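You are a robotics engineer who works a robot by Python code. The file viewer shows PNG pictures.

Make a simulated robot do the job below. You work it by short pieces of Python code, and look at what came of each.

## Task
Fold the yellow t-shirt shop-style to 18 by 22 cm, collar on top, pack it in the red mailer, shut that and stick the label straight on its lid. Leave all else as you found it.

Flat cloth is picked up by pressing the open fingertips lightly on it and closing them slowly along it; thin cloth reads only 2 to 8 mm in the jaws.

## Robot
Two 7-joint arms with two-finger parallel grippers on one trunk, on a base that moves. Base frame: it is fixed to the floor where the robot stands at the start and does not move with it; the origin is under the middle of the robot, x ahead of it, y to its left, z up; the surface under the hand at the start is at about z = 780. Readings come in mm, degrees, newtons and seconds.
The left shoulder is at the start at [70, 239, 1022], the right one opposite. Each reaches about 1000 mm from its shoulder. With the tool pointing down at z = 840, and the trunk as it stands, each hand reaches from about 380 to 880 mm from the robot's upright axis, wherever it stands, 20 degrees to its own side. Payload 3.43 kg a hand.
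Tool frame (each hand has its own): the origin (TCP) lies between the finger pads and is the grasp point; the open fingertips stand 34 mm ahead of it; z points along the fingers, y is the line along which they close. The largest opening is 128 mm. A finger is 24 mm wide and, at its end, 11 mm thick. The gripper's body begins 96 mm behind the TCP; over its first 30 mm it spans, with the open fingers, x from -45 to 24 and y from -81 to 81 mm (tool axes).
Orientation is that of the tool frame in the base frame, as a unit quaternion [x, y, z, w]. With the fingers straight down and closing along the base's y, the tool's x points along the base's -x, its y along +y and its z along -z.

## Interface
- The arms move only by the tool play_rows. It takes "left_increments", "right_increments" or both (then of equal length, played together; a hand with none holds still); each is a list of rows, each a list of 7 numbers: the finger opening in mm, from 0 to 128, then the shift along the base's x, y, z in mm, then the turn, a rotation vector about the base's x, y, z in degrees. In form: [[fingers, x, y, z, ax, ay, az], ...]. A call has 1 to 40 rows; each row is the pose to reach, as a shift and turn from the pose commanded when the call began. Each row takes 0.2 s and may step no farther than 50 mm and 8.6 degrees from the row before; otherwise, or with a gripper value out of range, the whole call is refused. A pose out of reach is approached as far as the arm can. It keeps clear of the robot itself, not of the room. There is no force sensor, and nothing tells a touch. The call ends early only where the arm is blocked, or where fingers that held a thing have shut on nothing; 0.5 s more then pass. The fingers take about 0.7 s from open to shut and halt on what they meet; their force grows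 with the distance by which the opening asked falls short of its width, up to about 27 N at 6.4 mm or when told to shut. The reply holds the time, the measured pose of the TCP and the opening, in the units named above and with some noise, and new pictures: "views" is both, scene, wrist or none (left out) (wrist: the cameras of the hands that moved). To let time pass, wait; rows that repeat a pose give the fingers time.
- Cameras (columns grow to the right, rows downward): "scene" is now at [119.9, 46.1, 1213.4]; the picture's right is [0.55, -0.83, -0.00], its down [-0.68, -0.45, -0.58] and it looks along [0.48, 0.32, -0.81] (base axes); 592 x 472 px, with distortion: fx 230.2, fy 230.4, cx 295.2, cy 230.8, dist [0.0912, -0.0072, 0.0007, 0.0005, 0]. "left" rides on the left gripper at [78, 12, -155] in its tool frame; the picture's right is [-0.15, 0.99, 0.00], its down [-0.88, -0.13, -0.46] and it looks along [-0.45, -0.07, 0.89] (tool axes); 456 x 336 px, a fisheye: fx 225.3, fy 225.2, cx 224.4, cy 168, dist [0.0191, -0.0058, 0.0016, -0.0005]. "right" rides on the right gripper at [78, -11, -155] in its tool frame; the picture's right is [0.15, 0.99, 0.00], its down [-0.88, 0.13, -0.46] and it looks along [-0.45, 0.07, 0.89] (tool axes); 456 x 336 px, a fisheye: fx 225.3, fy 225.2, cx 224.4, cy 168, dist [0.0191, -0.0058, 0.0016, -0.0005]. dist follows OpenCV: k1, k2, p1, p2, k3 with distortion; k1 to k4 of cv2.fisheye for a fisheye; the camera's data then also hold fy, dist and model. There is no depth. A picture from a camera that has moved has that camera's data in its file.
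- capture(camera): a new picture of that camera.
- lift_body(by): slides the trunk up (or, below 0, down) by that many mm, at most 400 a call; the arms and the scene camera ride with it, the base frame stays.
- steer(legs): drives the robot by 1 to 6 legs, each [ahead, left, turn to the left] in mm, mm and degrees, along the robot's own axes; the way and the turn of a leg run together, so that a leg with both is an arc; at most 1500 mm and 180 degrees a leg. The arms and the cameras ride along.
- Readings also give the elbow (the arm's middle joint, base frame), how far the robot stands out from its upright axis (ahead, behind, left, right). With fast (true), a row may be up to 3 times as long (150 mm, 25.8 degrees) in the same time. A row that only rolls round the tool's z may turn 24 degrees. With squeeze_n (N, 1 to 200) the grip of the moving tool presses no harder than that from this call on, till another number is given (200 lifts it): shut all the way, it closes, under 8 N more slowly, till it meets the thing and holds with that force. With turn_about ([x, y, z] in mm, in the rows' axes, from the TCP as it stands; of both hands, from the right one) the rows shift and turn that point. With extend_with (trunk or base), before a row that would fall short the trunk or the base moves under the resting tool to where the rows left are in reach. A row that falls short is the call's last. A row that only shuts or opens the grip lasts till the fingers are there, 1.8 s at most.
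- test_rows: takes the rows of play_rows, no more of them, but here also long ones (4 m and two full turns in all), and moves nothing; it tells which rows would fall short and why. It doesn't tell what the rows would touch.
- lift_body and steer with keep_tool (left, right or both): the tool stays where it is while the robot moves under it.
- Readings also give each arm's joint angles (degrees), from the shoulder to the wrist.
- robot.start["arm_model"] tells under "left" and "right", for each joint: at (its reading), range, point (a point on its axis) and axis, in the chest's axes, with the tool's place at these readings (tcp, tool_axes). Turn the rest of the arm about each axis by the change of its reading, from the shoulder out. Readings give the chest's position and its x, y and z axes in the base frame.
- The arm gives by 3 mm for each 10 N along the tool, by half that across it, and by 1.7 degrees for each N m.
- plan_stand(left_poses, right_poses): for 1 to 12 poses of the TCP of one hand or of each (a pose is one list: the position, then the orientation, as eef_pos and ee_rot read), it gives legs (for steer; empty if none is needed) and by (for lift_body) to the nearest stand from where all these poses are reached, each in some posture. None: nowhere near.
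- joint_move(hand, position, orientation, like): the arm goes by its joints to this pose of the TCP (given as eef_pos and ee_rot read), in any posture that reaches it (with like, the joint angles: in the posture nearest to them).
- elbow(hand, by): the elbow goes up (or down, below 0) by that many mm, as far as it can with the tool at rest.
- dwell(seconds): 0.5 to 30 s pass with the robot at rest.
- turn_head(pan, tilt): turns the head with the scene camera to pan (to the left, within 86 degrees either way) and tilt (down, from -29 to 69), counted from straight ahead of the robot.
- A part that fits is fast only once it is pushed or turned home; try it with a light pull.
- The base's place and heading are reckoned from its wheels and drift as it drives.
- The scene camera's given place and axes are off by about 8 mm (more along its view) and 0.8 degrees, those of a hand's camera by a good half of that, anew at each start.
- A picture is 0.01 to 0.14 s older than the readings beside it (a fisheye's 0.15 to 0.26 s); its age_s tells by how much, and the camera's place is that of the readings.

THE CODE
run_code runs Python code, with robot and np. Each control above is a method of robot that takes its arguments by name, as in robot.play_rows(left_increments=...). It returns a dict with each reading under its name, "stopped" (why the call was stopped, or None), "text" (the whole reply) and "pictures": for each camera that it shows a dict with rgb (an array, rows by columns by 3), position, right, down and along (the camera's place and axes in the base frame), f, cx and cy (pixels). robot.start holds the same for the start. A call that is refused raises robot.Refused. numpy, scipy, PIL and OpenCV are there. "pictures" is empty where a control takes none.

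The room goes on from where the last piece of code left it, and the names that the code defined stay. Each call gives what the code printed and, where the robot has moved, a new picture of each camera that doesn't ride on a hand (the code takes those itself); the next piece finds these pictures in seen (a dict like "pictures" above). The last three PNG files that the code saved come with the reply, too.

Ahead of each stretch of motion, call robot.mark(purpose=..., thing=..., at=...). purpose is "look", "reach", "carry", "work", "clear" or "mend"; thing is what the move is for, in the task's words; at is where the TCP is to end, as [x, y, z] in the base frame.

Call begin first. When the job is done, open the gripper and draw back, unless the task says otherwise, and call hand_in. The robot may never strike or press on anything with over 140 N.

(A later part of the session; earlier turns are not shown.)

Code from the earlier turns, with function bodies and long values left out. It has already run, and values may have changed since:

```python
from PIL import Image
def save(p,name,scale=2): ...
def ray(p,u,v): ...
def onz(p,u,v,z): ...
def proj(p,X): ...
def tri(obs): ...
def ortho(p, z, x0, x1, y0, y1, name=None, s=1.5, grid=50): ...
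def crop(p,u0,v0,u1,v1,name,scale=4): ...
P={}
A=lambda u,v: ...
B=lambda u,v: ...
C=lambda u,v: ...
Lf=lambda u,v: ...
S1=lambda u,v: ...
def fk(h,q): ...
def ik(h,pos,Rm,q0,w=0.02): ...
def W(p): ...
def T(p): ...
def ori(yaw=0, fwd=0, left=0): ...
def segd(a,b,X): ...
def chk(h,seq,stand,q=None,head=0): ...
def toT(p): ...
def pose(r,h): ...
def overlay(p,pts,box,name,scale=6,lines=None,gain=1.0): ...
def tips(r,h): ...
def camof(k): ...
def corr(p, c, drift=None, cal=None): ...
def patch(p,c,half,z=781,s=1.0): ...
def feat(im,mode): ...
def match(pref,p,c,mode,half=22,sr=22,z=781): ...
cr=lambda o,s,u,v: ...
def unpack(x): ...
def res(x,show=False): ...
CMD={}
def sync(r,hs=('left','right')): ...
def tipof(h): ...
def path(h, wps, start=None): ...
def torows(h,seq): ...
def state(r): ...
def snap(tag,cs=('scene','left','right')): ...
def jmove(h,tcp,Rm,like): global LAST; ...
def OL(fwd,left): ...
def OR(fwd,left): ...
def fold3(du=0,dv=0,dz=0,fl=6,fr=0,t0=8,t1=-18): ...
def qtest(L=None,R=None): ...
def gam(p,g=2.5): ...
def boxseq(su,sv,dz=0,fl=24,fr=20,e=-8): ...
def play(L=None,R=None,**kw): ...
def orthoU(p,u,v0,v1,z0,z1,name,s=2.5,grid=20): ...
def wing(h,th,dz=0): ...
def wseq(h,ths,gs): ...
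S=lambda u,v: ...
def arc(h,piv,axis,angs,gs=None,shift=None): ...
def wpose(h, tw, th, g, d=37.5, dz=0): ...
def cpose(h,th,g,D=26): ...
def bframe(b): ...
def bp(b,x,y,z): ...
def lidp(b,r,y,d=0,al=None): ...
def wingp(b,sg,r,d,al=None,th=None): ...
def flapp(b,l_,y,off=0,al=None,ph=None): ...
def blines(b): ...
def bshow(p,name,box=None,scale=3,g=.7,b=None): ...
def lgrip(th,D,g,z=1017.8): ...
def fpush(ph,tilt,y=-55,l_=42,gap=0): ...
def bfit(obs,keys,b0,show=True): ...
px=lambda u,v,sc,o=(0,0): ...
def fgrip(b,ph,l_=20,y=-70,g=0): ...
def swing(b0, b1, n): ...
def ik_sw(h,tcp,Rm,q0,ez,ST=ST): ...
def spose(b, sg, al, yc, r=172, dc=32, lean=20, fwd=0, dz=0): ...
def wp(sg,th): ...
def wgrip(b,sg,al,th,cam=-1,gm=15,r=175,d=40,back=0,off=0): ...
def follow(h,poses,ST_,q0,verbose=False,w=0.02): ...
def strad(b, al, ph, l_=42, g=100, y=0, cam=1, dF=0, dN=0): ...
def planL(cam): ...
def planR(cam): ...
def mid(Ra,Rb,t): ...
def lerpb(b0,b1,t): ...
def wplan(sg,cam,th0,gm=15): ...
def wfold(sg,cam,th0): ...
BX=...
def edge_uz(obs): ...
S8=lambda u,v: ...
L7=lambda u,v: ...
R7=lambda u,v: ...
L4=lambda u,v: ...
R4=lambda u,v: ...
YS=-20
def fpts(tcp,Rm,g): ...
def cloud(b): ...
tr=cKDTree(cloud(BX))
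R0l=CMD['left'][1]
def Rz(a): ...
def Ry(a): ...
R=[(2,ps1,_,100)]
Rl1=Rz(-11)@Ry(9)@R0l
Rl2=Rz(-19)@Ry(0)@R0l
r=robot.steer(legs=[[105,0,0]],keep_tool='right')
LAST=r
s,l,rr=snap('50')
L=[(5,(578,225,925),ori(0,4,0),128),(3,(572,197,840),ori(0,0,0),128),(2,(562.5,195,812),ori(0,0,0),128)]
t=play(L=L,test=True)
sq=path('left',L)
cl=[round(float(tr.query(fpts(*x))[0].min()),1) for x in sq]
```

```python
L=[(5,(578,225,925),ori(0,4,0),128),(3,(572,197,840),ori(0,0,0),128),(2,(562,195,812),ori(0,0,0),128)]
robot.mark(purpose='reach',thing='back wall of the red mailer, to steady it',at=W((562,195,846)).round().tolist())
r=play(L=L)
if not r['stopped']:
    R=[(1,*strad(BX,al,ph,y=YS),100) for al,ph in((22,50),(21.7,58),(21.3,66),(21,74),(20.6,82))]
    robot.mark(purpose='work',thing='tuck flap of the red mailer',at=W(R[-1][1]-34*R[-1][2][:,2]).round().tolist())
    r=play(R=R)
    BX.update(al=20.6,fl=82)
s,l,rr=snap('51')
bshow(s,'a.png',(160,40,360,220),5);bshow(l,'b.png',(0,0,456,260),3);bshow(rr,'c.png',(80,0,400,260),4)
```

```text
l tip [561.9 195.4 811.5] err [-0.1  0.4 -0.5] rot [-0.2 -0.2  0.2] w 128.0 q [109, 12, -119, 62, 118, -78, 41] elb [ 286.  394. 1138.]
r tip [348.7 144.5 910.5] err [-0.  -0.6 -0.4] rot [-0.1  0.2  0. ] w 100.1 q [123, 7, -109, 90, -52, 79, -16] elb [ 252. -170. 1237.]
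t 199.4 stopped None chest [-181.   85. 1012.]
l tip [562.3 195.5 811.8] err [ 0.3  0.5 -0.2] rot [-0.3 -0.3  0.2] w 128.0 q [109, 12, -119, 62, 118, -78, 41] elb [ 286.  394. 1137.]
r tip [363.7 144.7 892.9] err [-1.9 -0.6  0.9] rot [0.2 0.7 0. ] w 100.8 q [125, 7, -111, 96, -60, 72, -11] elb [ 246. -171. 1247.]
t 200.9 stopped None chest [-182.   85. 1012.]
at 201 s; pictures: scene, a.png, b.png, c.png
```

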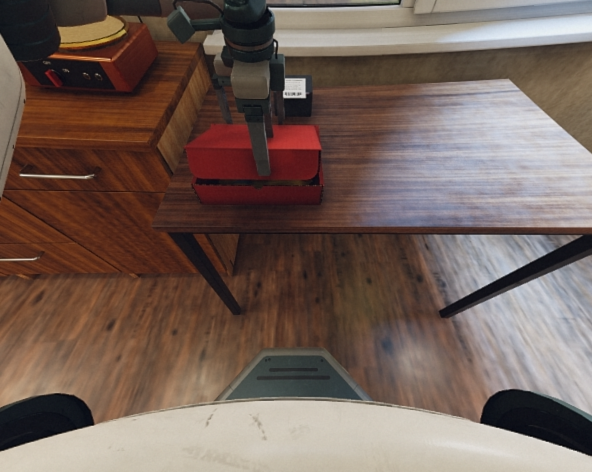

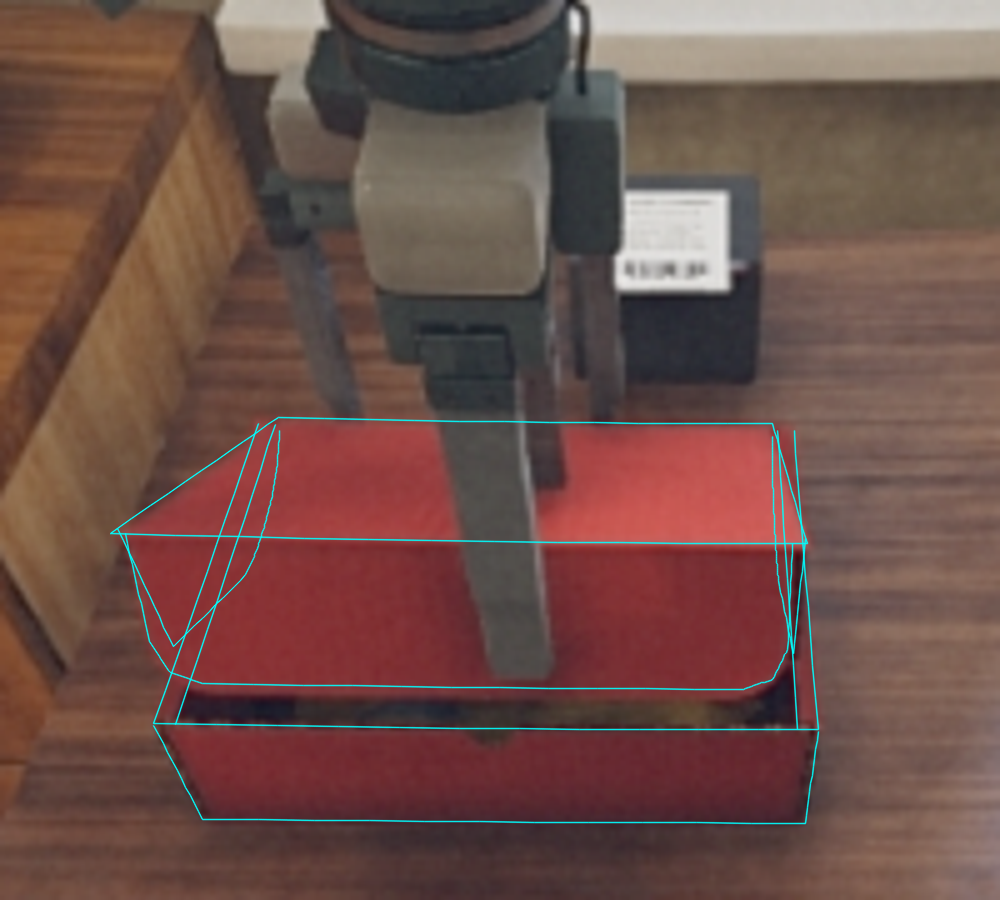

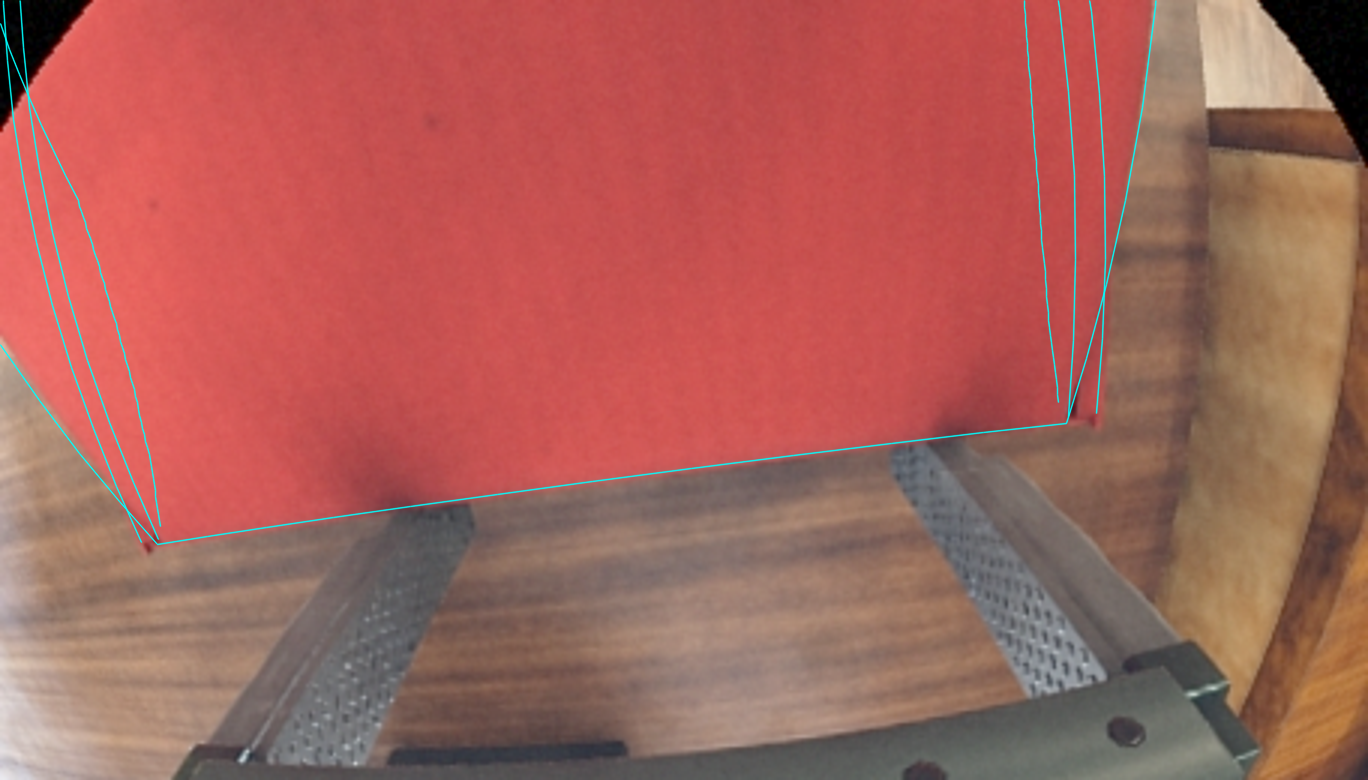

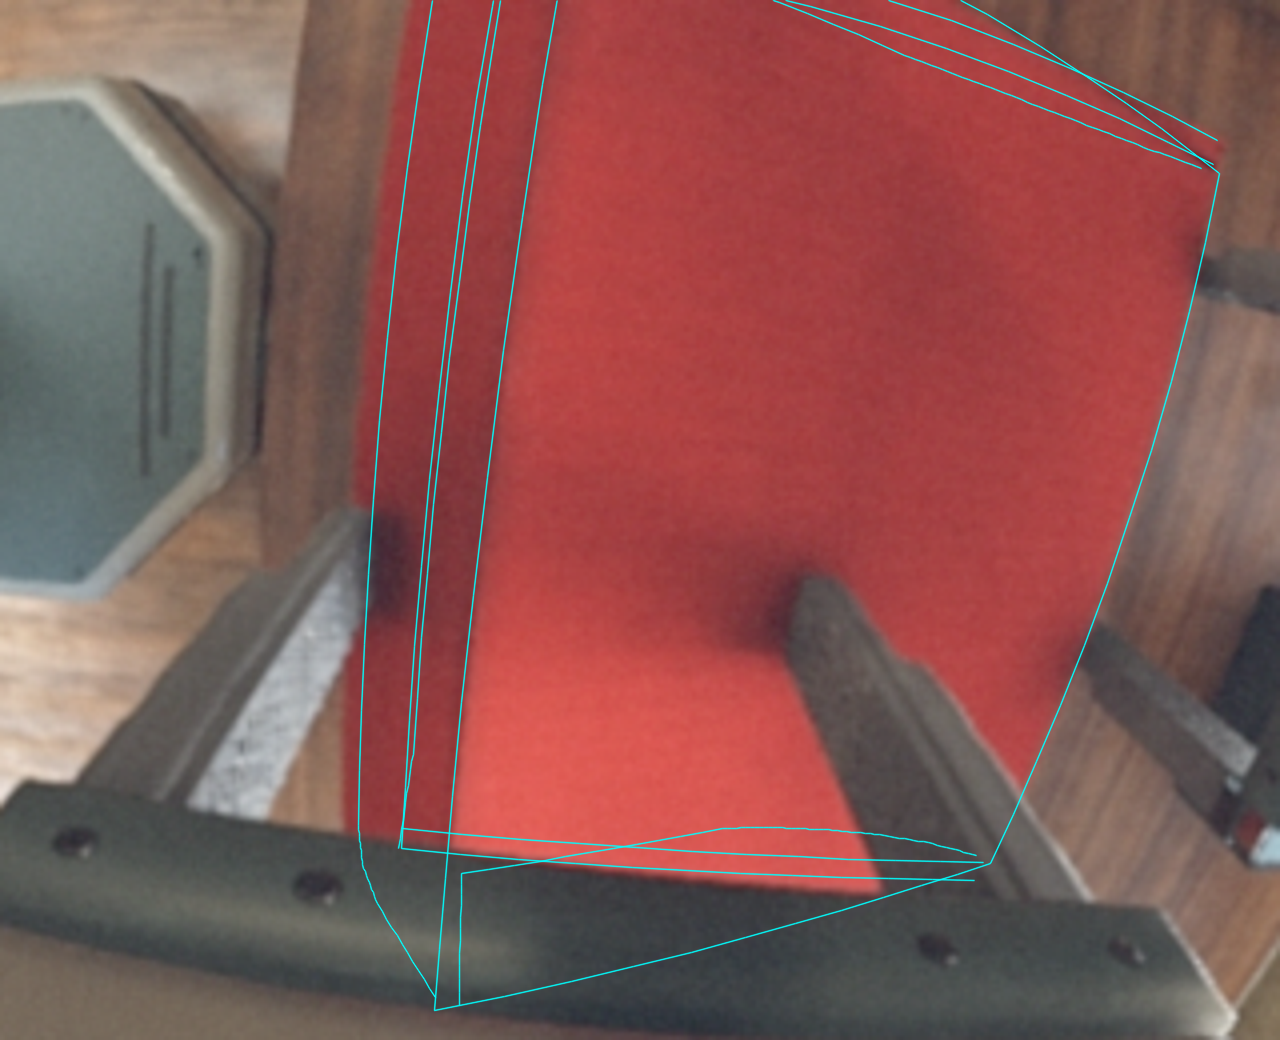

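```python
S5=lambda u,v:(s,*px(u,v,5,(160,40)));Rr4=lambda u,v:(rr,*px(u,v,4,(80,0)))
print('flap tip',edge_uz([S5(350,699),S5(650,702),Rr4(356,480),Rr4(385,180)]),'model',flapp(BX,56,0).round(1))
print('crease',edge_uz([S5(350,542),S5(650,546),Rr4(487,480),Rr4(528,180)]),'model',lidp(BX,225,0).round(1))
R=[(1,*strad(BX,al,ph,y=YS),100) for al,ph in((20.2,90),(19.7,98),(19.2,105),(18.6,111))]
robot.mark(purpose='work',thing='tuck flap of the red mailer',at=W(R[-1][1]-34*R[-1][2][:,2]).round().tolist())
r=play(R=R)
BX.update(al=18.3,fl=105)
s,l,rr=snap('52')
bshow(s,'a.png',(175,130,345,215),7);crop(gam(s,.6),175,130,345,215,'b.png',7);bshow(rr,'c.png',(80,0,400,260),4)
```

```text
flap tip (array([305.1, 872.5]), array([-0.,  0., -0.,  0.])) model [310.1 165.3 875. ]
crease (array([336.9, 922.9]), array([-0.,  0.,  0., -0.])) model [336.9 165.3 924.2]
l tip [563.4 195.8 812.1] err [1.4 0.8 0.1] rot [-0.2 -0.6  0.3] w 128.0 q [109, 12, -119, 62, 118, -78, 42] elb [ 286.  394. 1138.]
r tip [382.6 144.6 880.5] err [-1.9 -0.7  0.9] rot [-0.   0.5  0.2] w 101.1 q [123, 6, -112, 94, -62, 71, -12] elb [ 253. -167. 1236.]
t 202.2 stopped None chest [-182.   85. 1012.]
at 202 s; pictures: scene, a.png, b.png, c.png
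```

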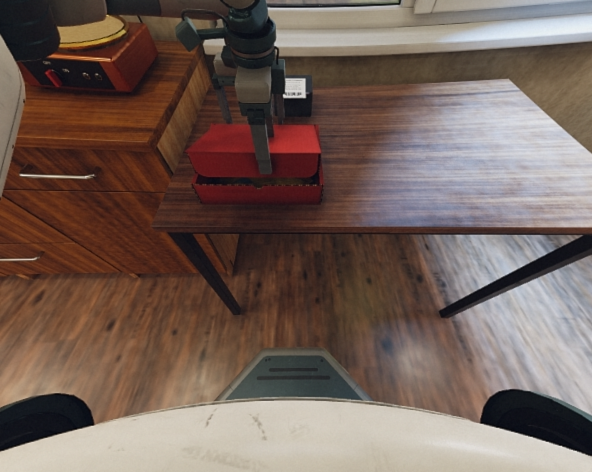

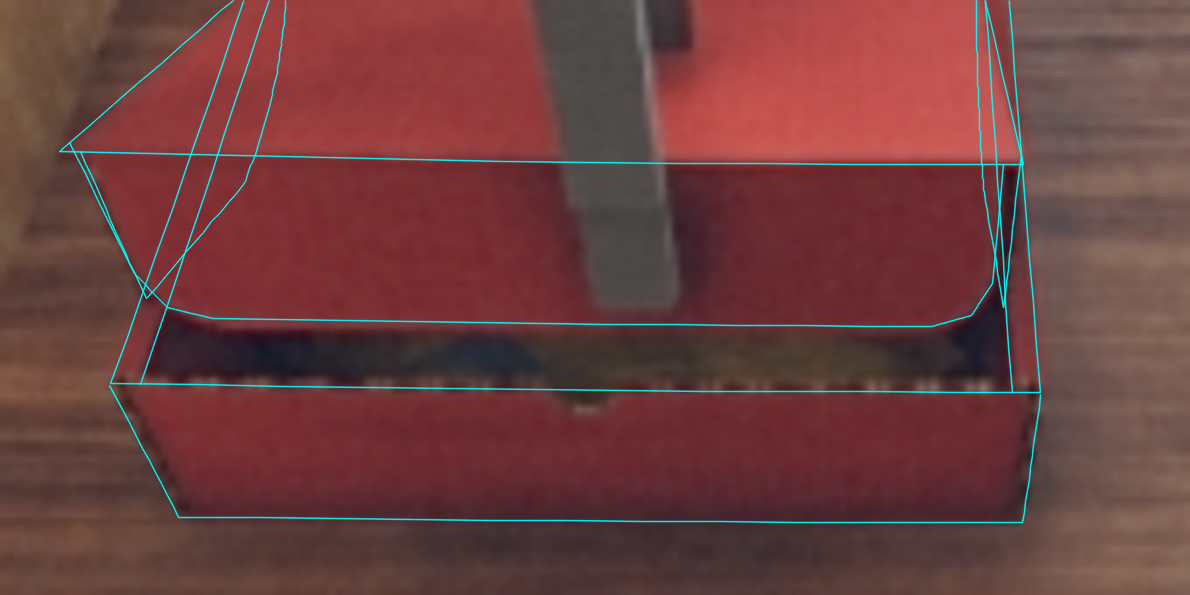

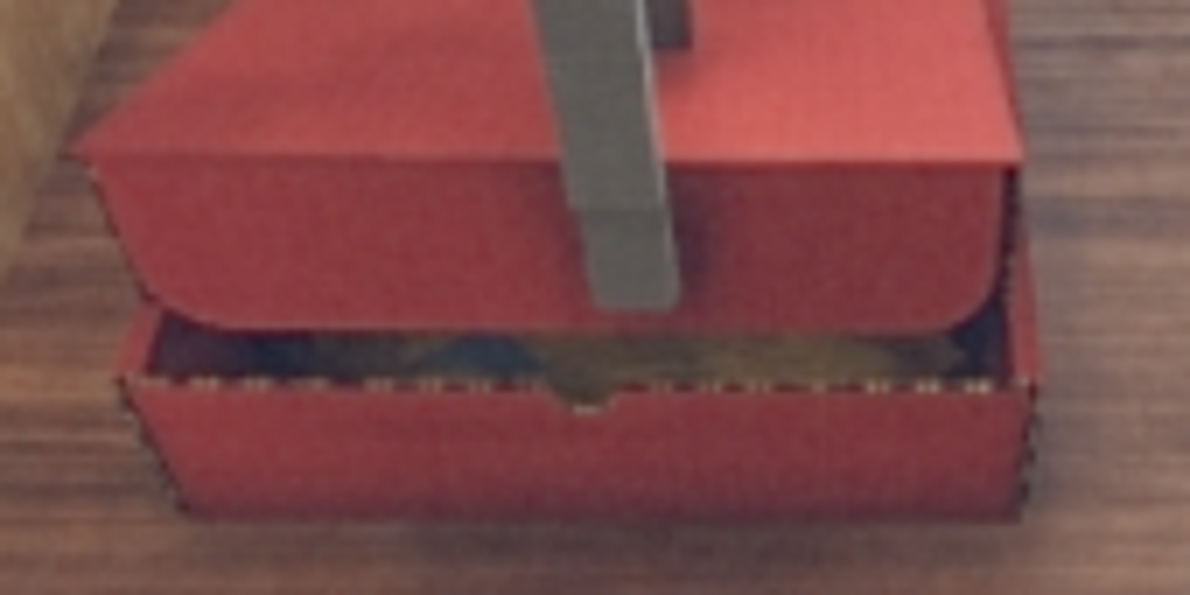

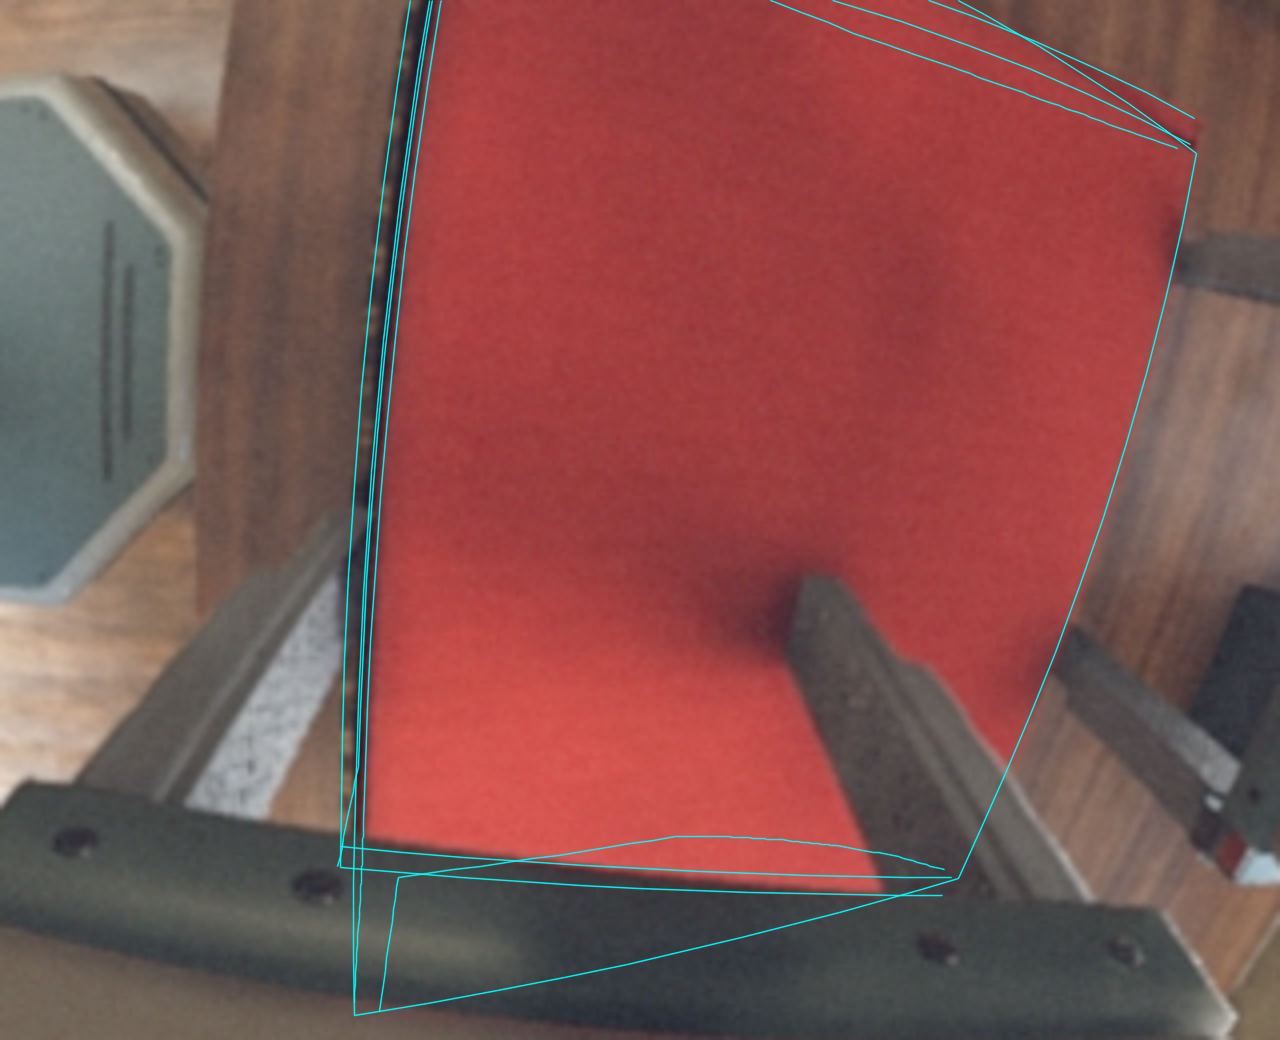

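```python
R=[(1,*strad(BX,al,111,y=YS,dF=dF),100) for al,dF in((17,0),(15,-.5),(13.4,-1.5),(12.4,-2))]
p_,R_=R[-1][1:3];print('N',p_-50*R_[:,1],'outer',p_-61*R_[:,1],'F',p_+50*R_[:,1])
robot.mark(purpose='work',thing='tuck flap of the red mailer',at=W(R[-1][1]-34*R[-1][2][:,2]).round().tolist())
r=play(R=R)
BX.update(al=12.2,fl=104)
s,l,rr=snap('53')
bshow(s,'a.png',(175,130,345,215),7);crop(gam(s,.6),175,130,345,215,'b.png',7);bshow(rr,'c.png',(80,0,400,260),4)
```

```text
N [332.79327632 145.3        851.60076143] outer [321.97738406 145.3        849.59664701] F [431.11956959 145.3        869.81998347]
l tip [563.4 195.8 812.1] err [1.4 0.8 0.1] rot [-0.2 -0.6  0.3] w 128.0 q [109, 12, -119, 62, 118, -78, 42] elb [ 286.  394. 1138.]
r tip [380.5 144.7 863. ] err [-1.5 -0.6  2.3] rot [-0.  -0.2  0.1] w 101.1 q [124, 6, -114, 100, -69, 66, -5] elb [ 248. -165. 1244.]
t 203.4 stopped None chest [-182.   85. 1012.]
at 203 s; pictures: scene, a.png, b.png, c.png
```

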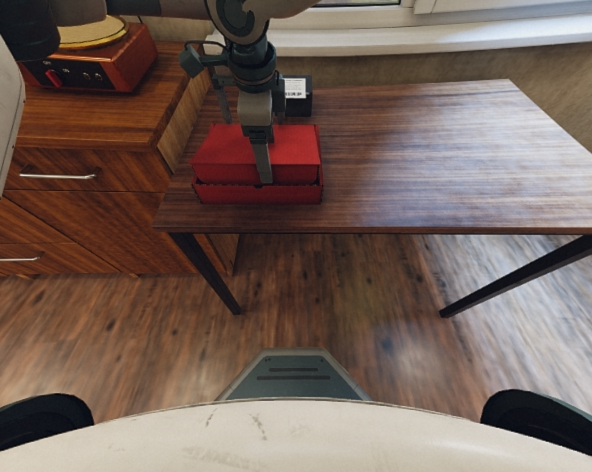

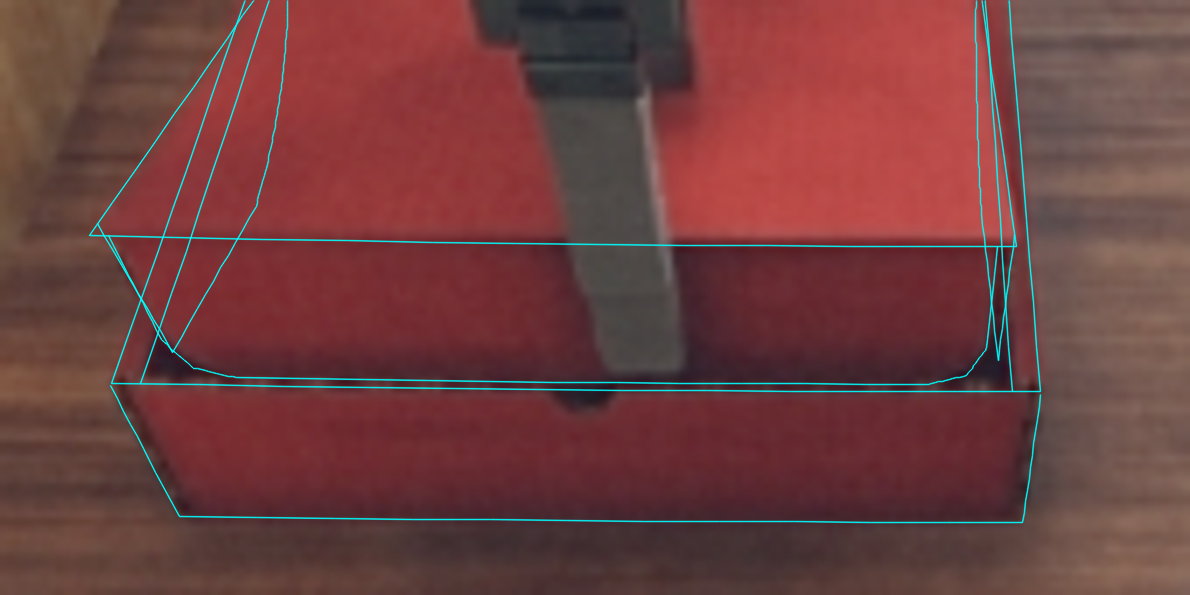

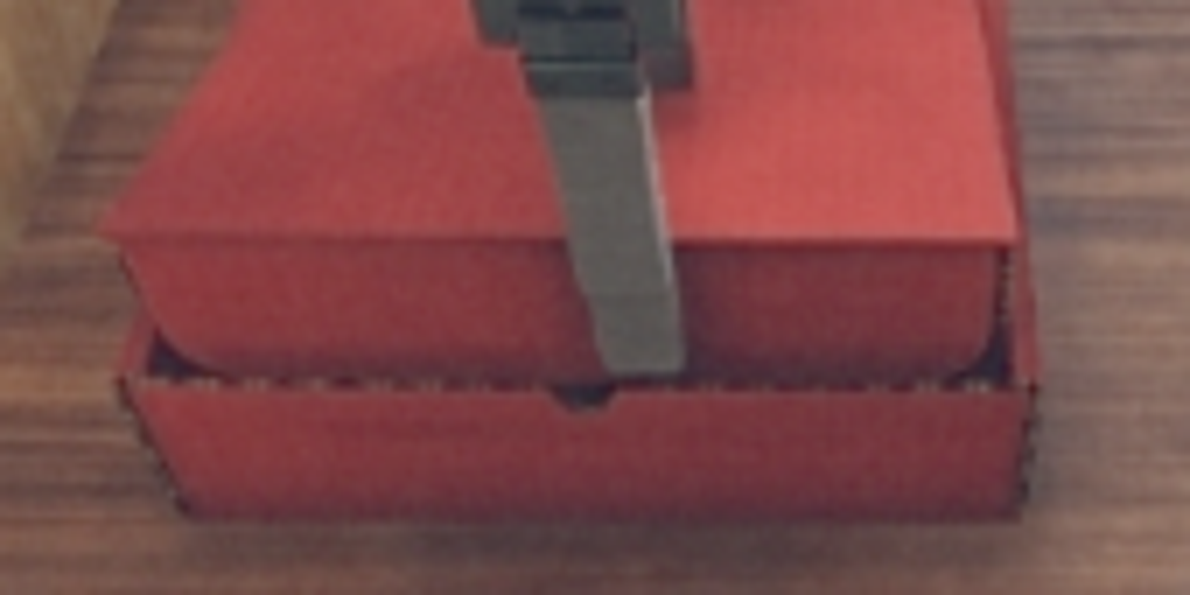

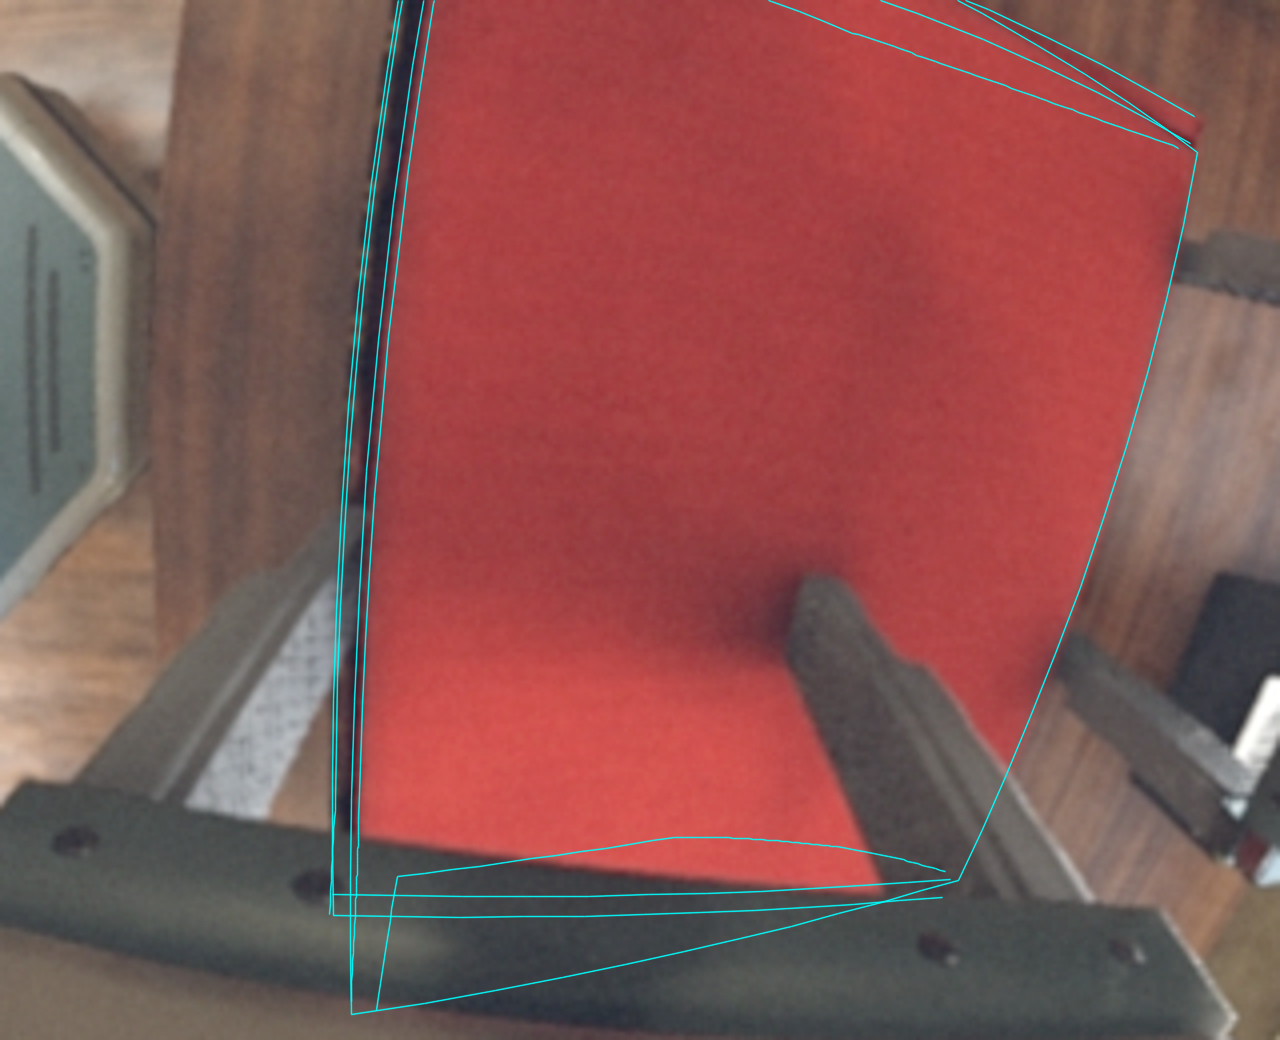

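```python
def byF(F,fw,g):
    Rm=ori(-90,fw,0);return np.array(F,float)-g/2*Rm[:,1],Rm,g
print(ori(-90,8,0)[:,1])
R=[(2,*byF((428,145.3,864),7.5,100)),(2,*byF((428,145.3,860),5.5,126)),(3,*byF((427,145.3,845),3,126))]
t=play(R=R,test=True)
robot.mark(purpose='work',thing='lid of the red mailer',at=W(R[-1][1]-34*R[-1][2][:,2]).round().tolist())
r=play(R=R)
BX.update(al=0.5,fl=90)
s,l,rr=snap('54')
bshow(s,'a.png',(175,115,345,215),7);crop(gam(s,.6),175,115,345,215,'b.png',7);bshow(rr,'c.png',(80,0,400,260),4)
```

```text
[9.90268069e-01 2.22044605e-16 1.39173101e-01]
right max step 6.6 mm 1.5 deg 7 rows
every row is in reach
l tip [561.7 195.2 811.7] err [-0.3  0.2 -0.3] rot [-0.2 -0.2 -0.1] w 128.0 q [110, 12, -121, 62, 120, -77, 41] elb [ 285.  391. 1141.]
r tip [365.3 144.8 844.2] err [ 1.2 -0.5  2.5] rot [-0.1 -0.6 -0.1] w 126.5 q [122, 6, -114, 98, -64, 68, -8] elb [ 259. -164. 1225.]
t 205.2 stopped None chest [-182.   85. 1011.]
at 206 s; pictures: scene, a.png, b.png, c.png
```

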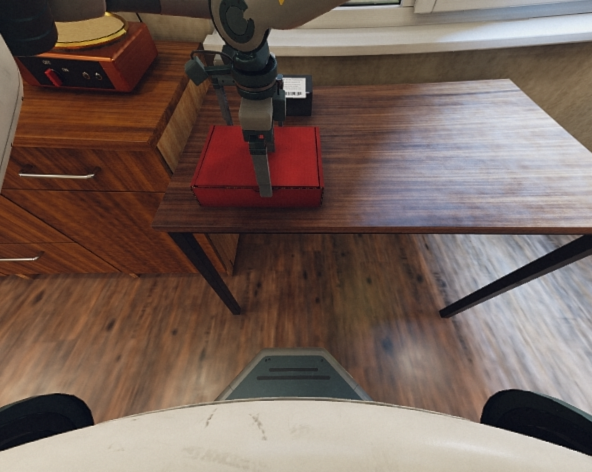

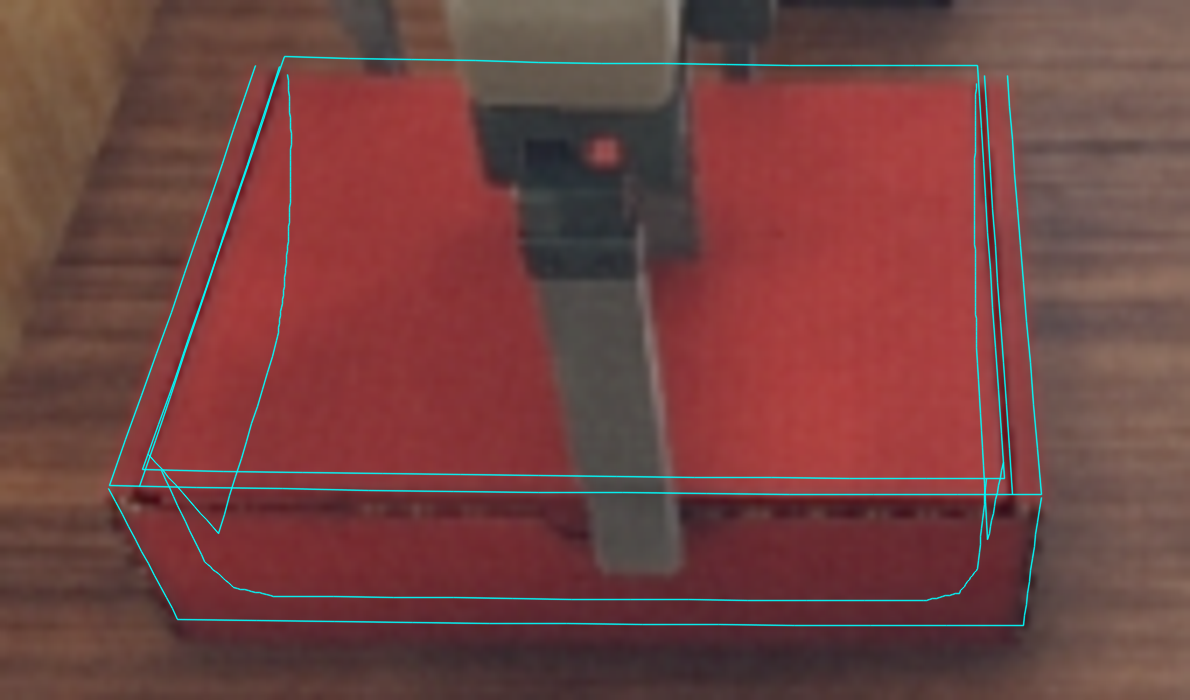

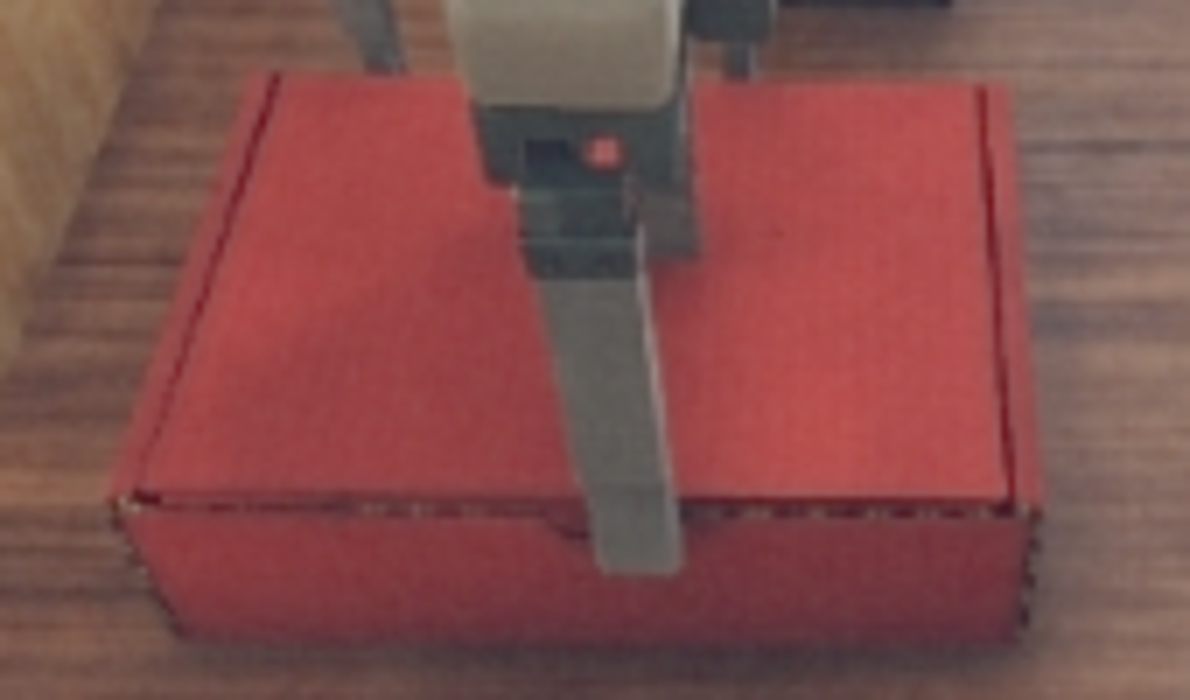

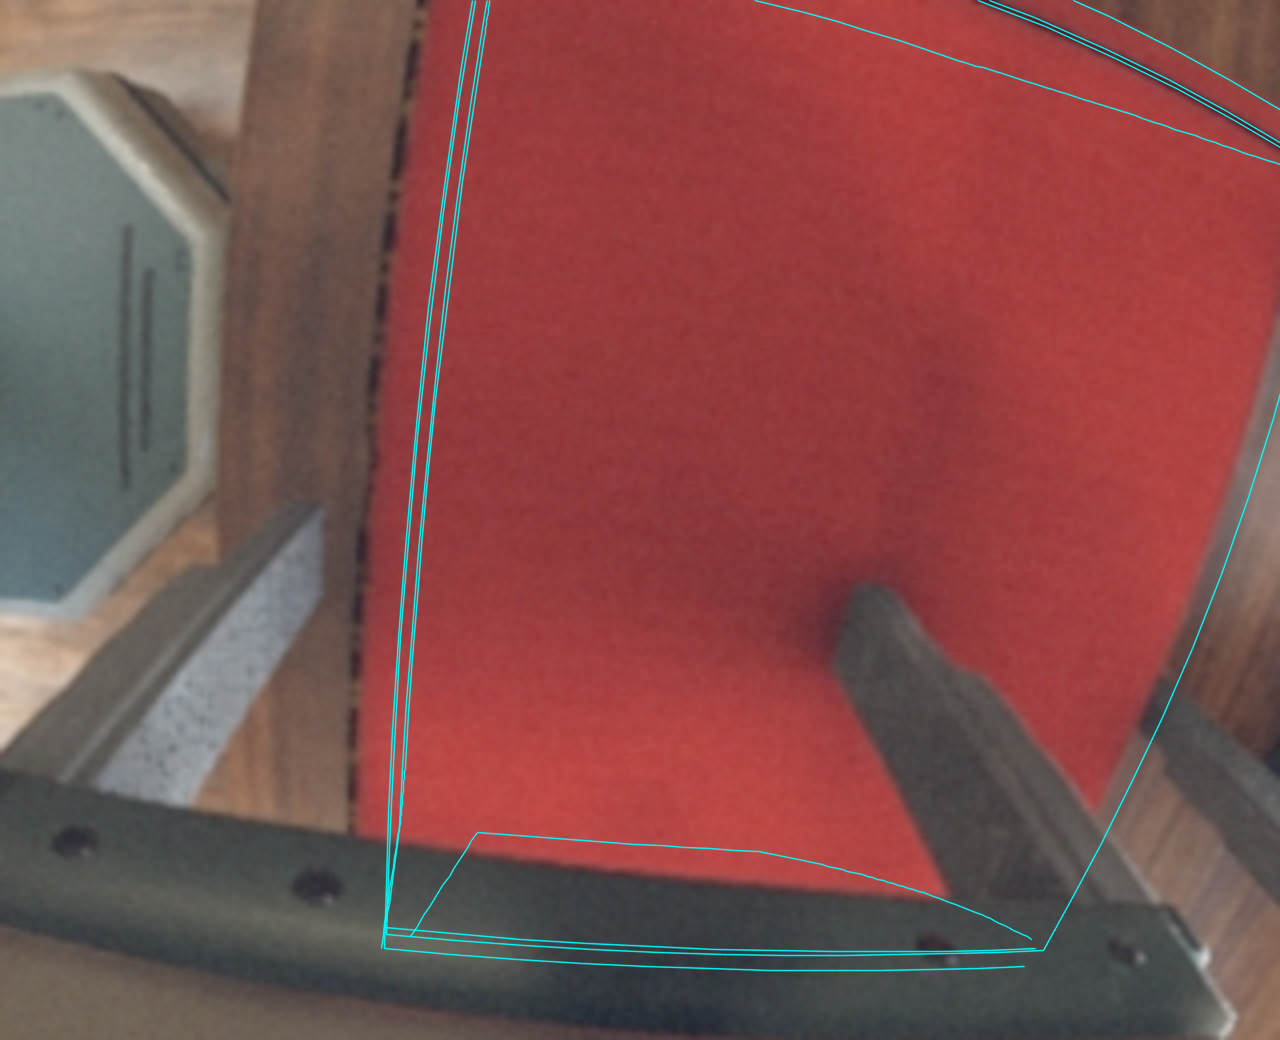

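```python
R=[(2,tipof('right')+[0,0,-5],None,126)]
robot.mark(purpose='work',thing='lid of the red mailer',at=W(CMD['right'][0]+[0,0,-5]).round().tolist())
r=play(R=R)
BX.update(u=536.5,al=0)
s,l,rr=snap('55')
crop(gam(s,.6),175,115,345,215,'b.png',7);bshow(l,'a.png',(0,0,456,260),3)
```

```text
l tip [561.6 195.3 811.7] err [-0.4  0.3 -0.3] rot [-0.2 -0.2 -0.1] w 128.0 q [110, 12, -121, 62, 120, -77, 41] elb [ 285.  391. 1141.]
r tip [365.3 144.8 839.2] err [ 1.2 -0.5  2.5] rot [-0.1 -0.7 -0.1] w 126.5 q [121, 6, -114, 98, -64, 67, -8] elb [ 260. -164. 1222.]
t 206.3 stopped None chest [-182.   84. 1011.]
at 206 s; pictures: scene, b.png, a.png
```

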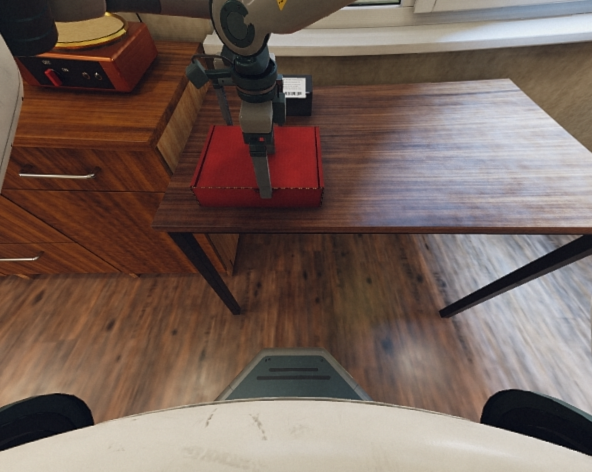

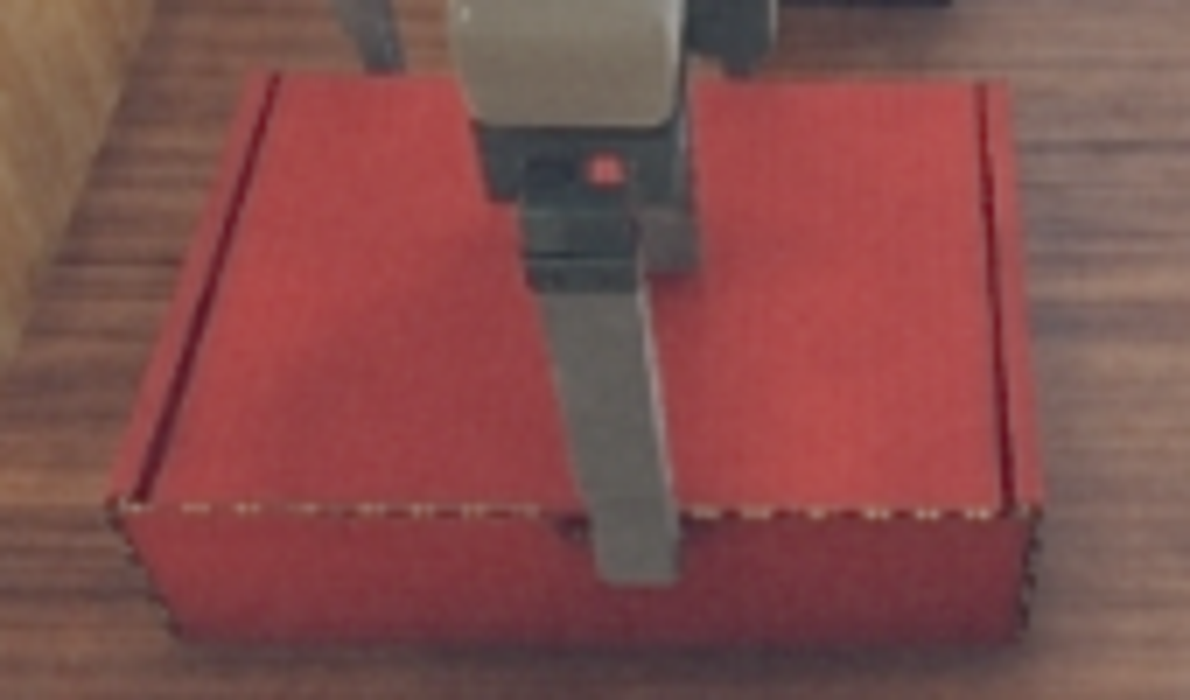

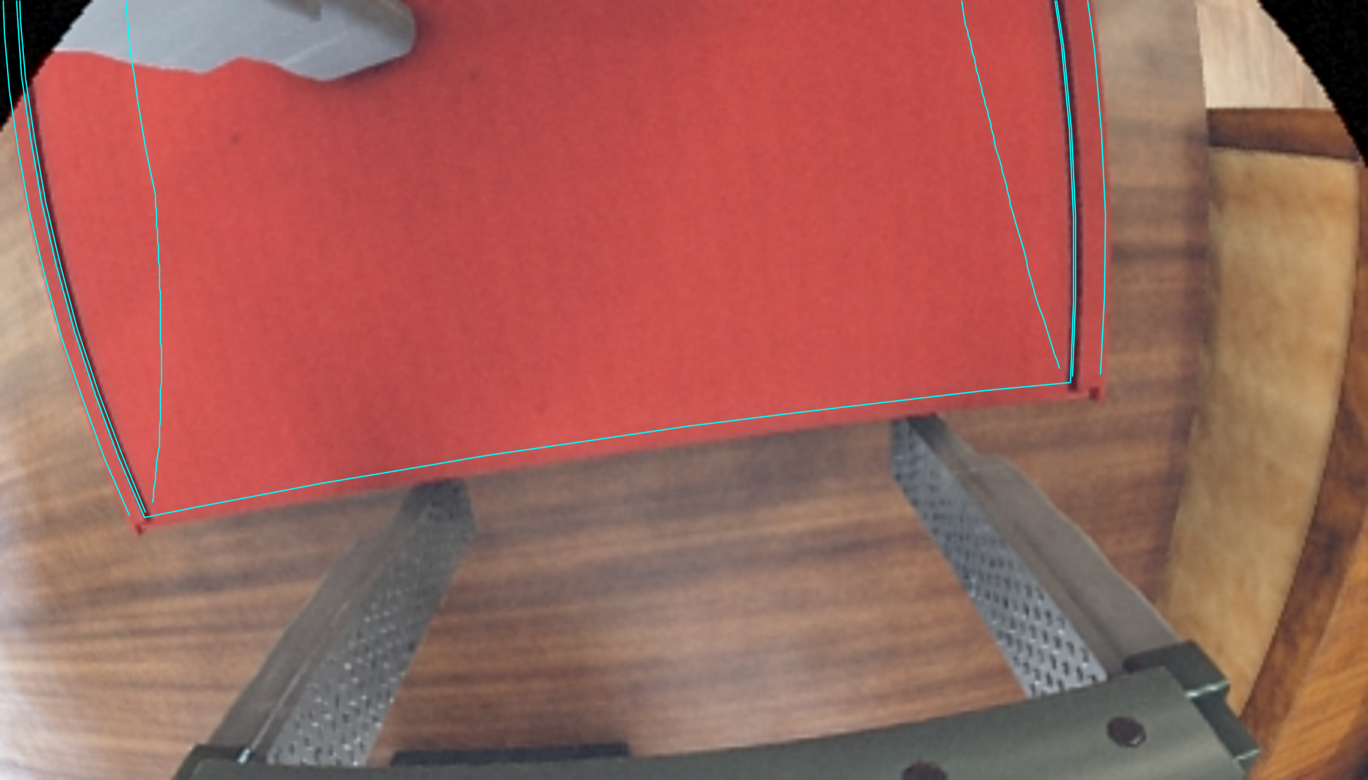

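```python
CM={k:corr(P[k],k.rstrip('0123456789')) for k in('right40','right42','left42','right43','right46','right47','left50','scene50','scene48','right39','right36','left40')}
ims=[];ORG={}
for k in('right40','right42','left42','right46','left50','scene50'):
    p=CM[k];c=proj(p,np.array([720,90,845.]))[0];h_=42 if k!='scene50' else 28
    o=(int(c[0])-h_,int(c[1])-h_);sc=588//(2*h_) if k!='scene50' else 10;ORG[k]=(o,sc)
    im=Image.fromarray(gam(p,.7)['rgb'].astype('uint8')).crop((o[0],o[1],o[0]+2*h_,o[1]+2*h_)).resize((2*h_*sc,2*h_*sc),Image.BICUBIC);ims.append(im)
    print(k,p['position'].round(0),o,sc)
for j in range(2):
    M=Image.new('RGB',(1800,600))
    for i in range(3): M.paste(ims[3*j+i],(600*i,0))
    M.save('m%d.png'%j)
```

```text
right40 [ 510.   -4. 1221.] (290, 64) 7
right42 [ 503.   28. 1221.] (292, 80) 7
left42 [ 529.  443. 1154.] (286, 123) 7
right46 [ 290.   50. 1127.] (155, 12) 7
left50 [ 403.  354. 1127.] (73, 138) 7
scene50 [ -50.   81. 1205.] (265, 63) 10
at 206 s; pictures: m0.png, m1.png
```

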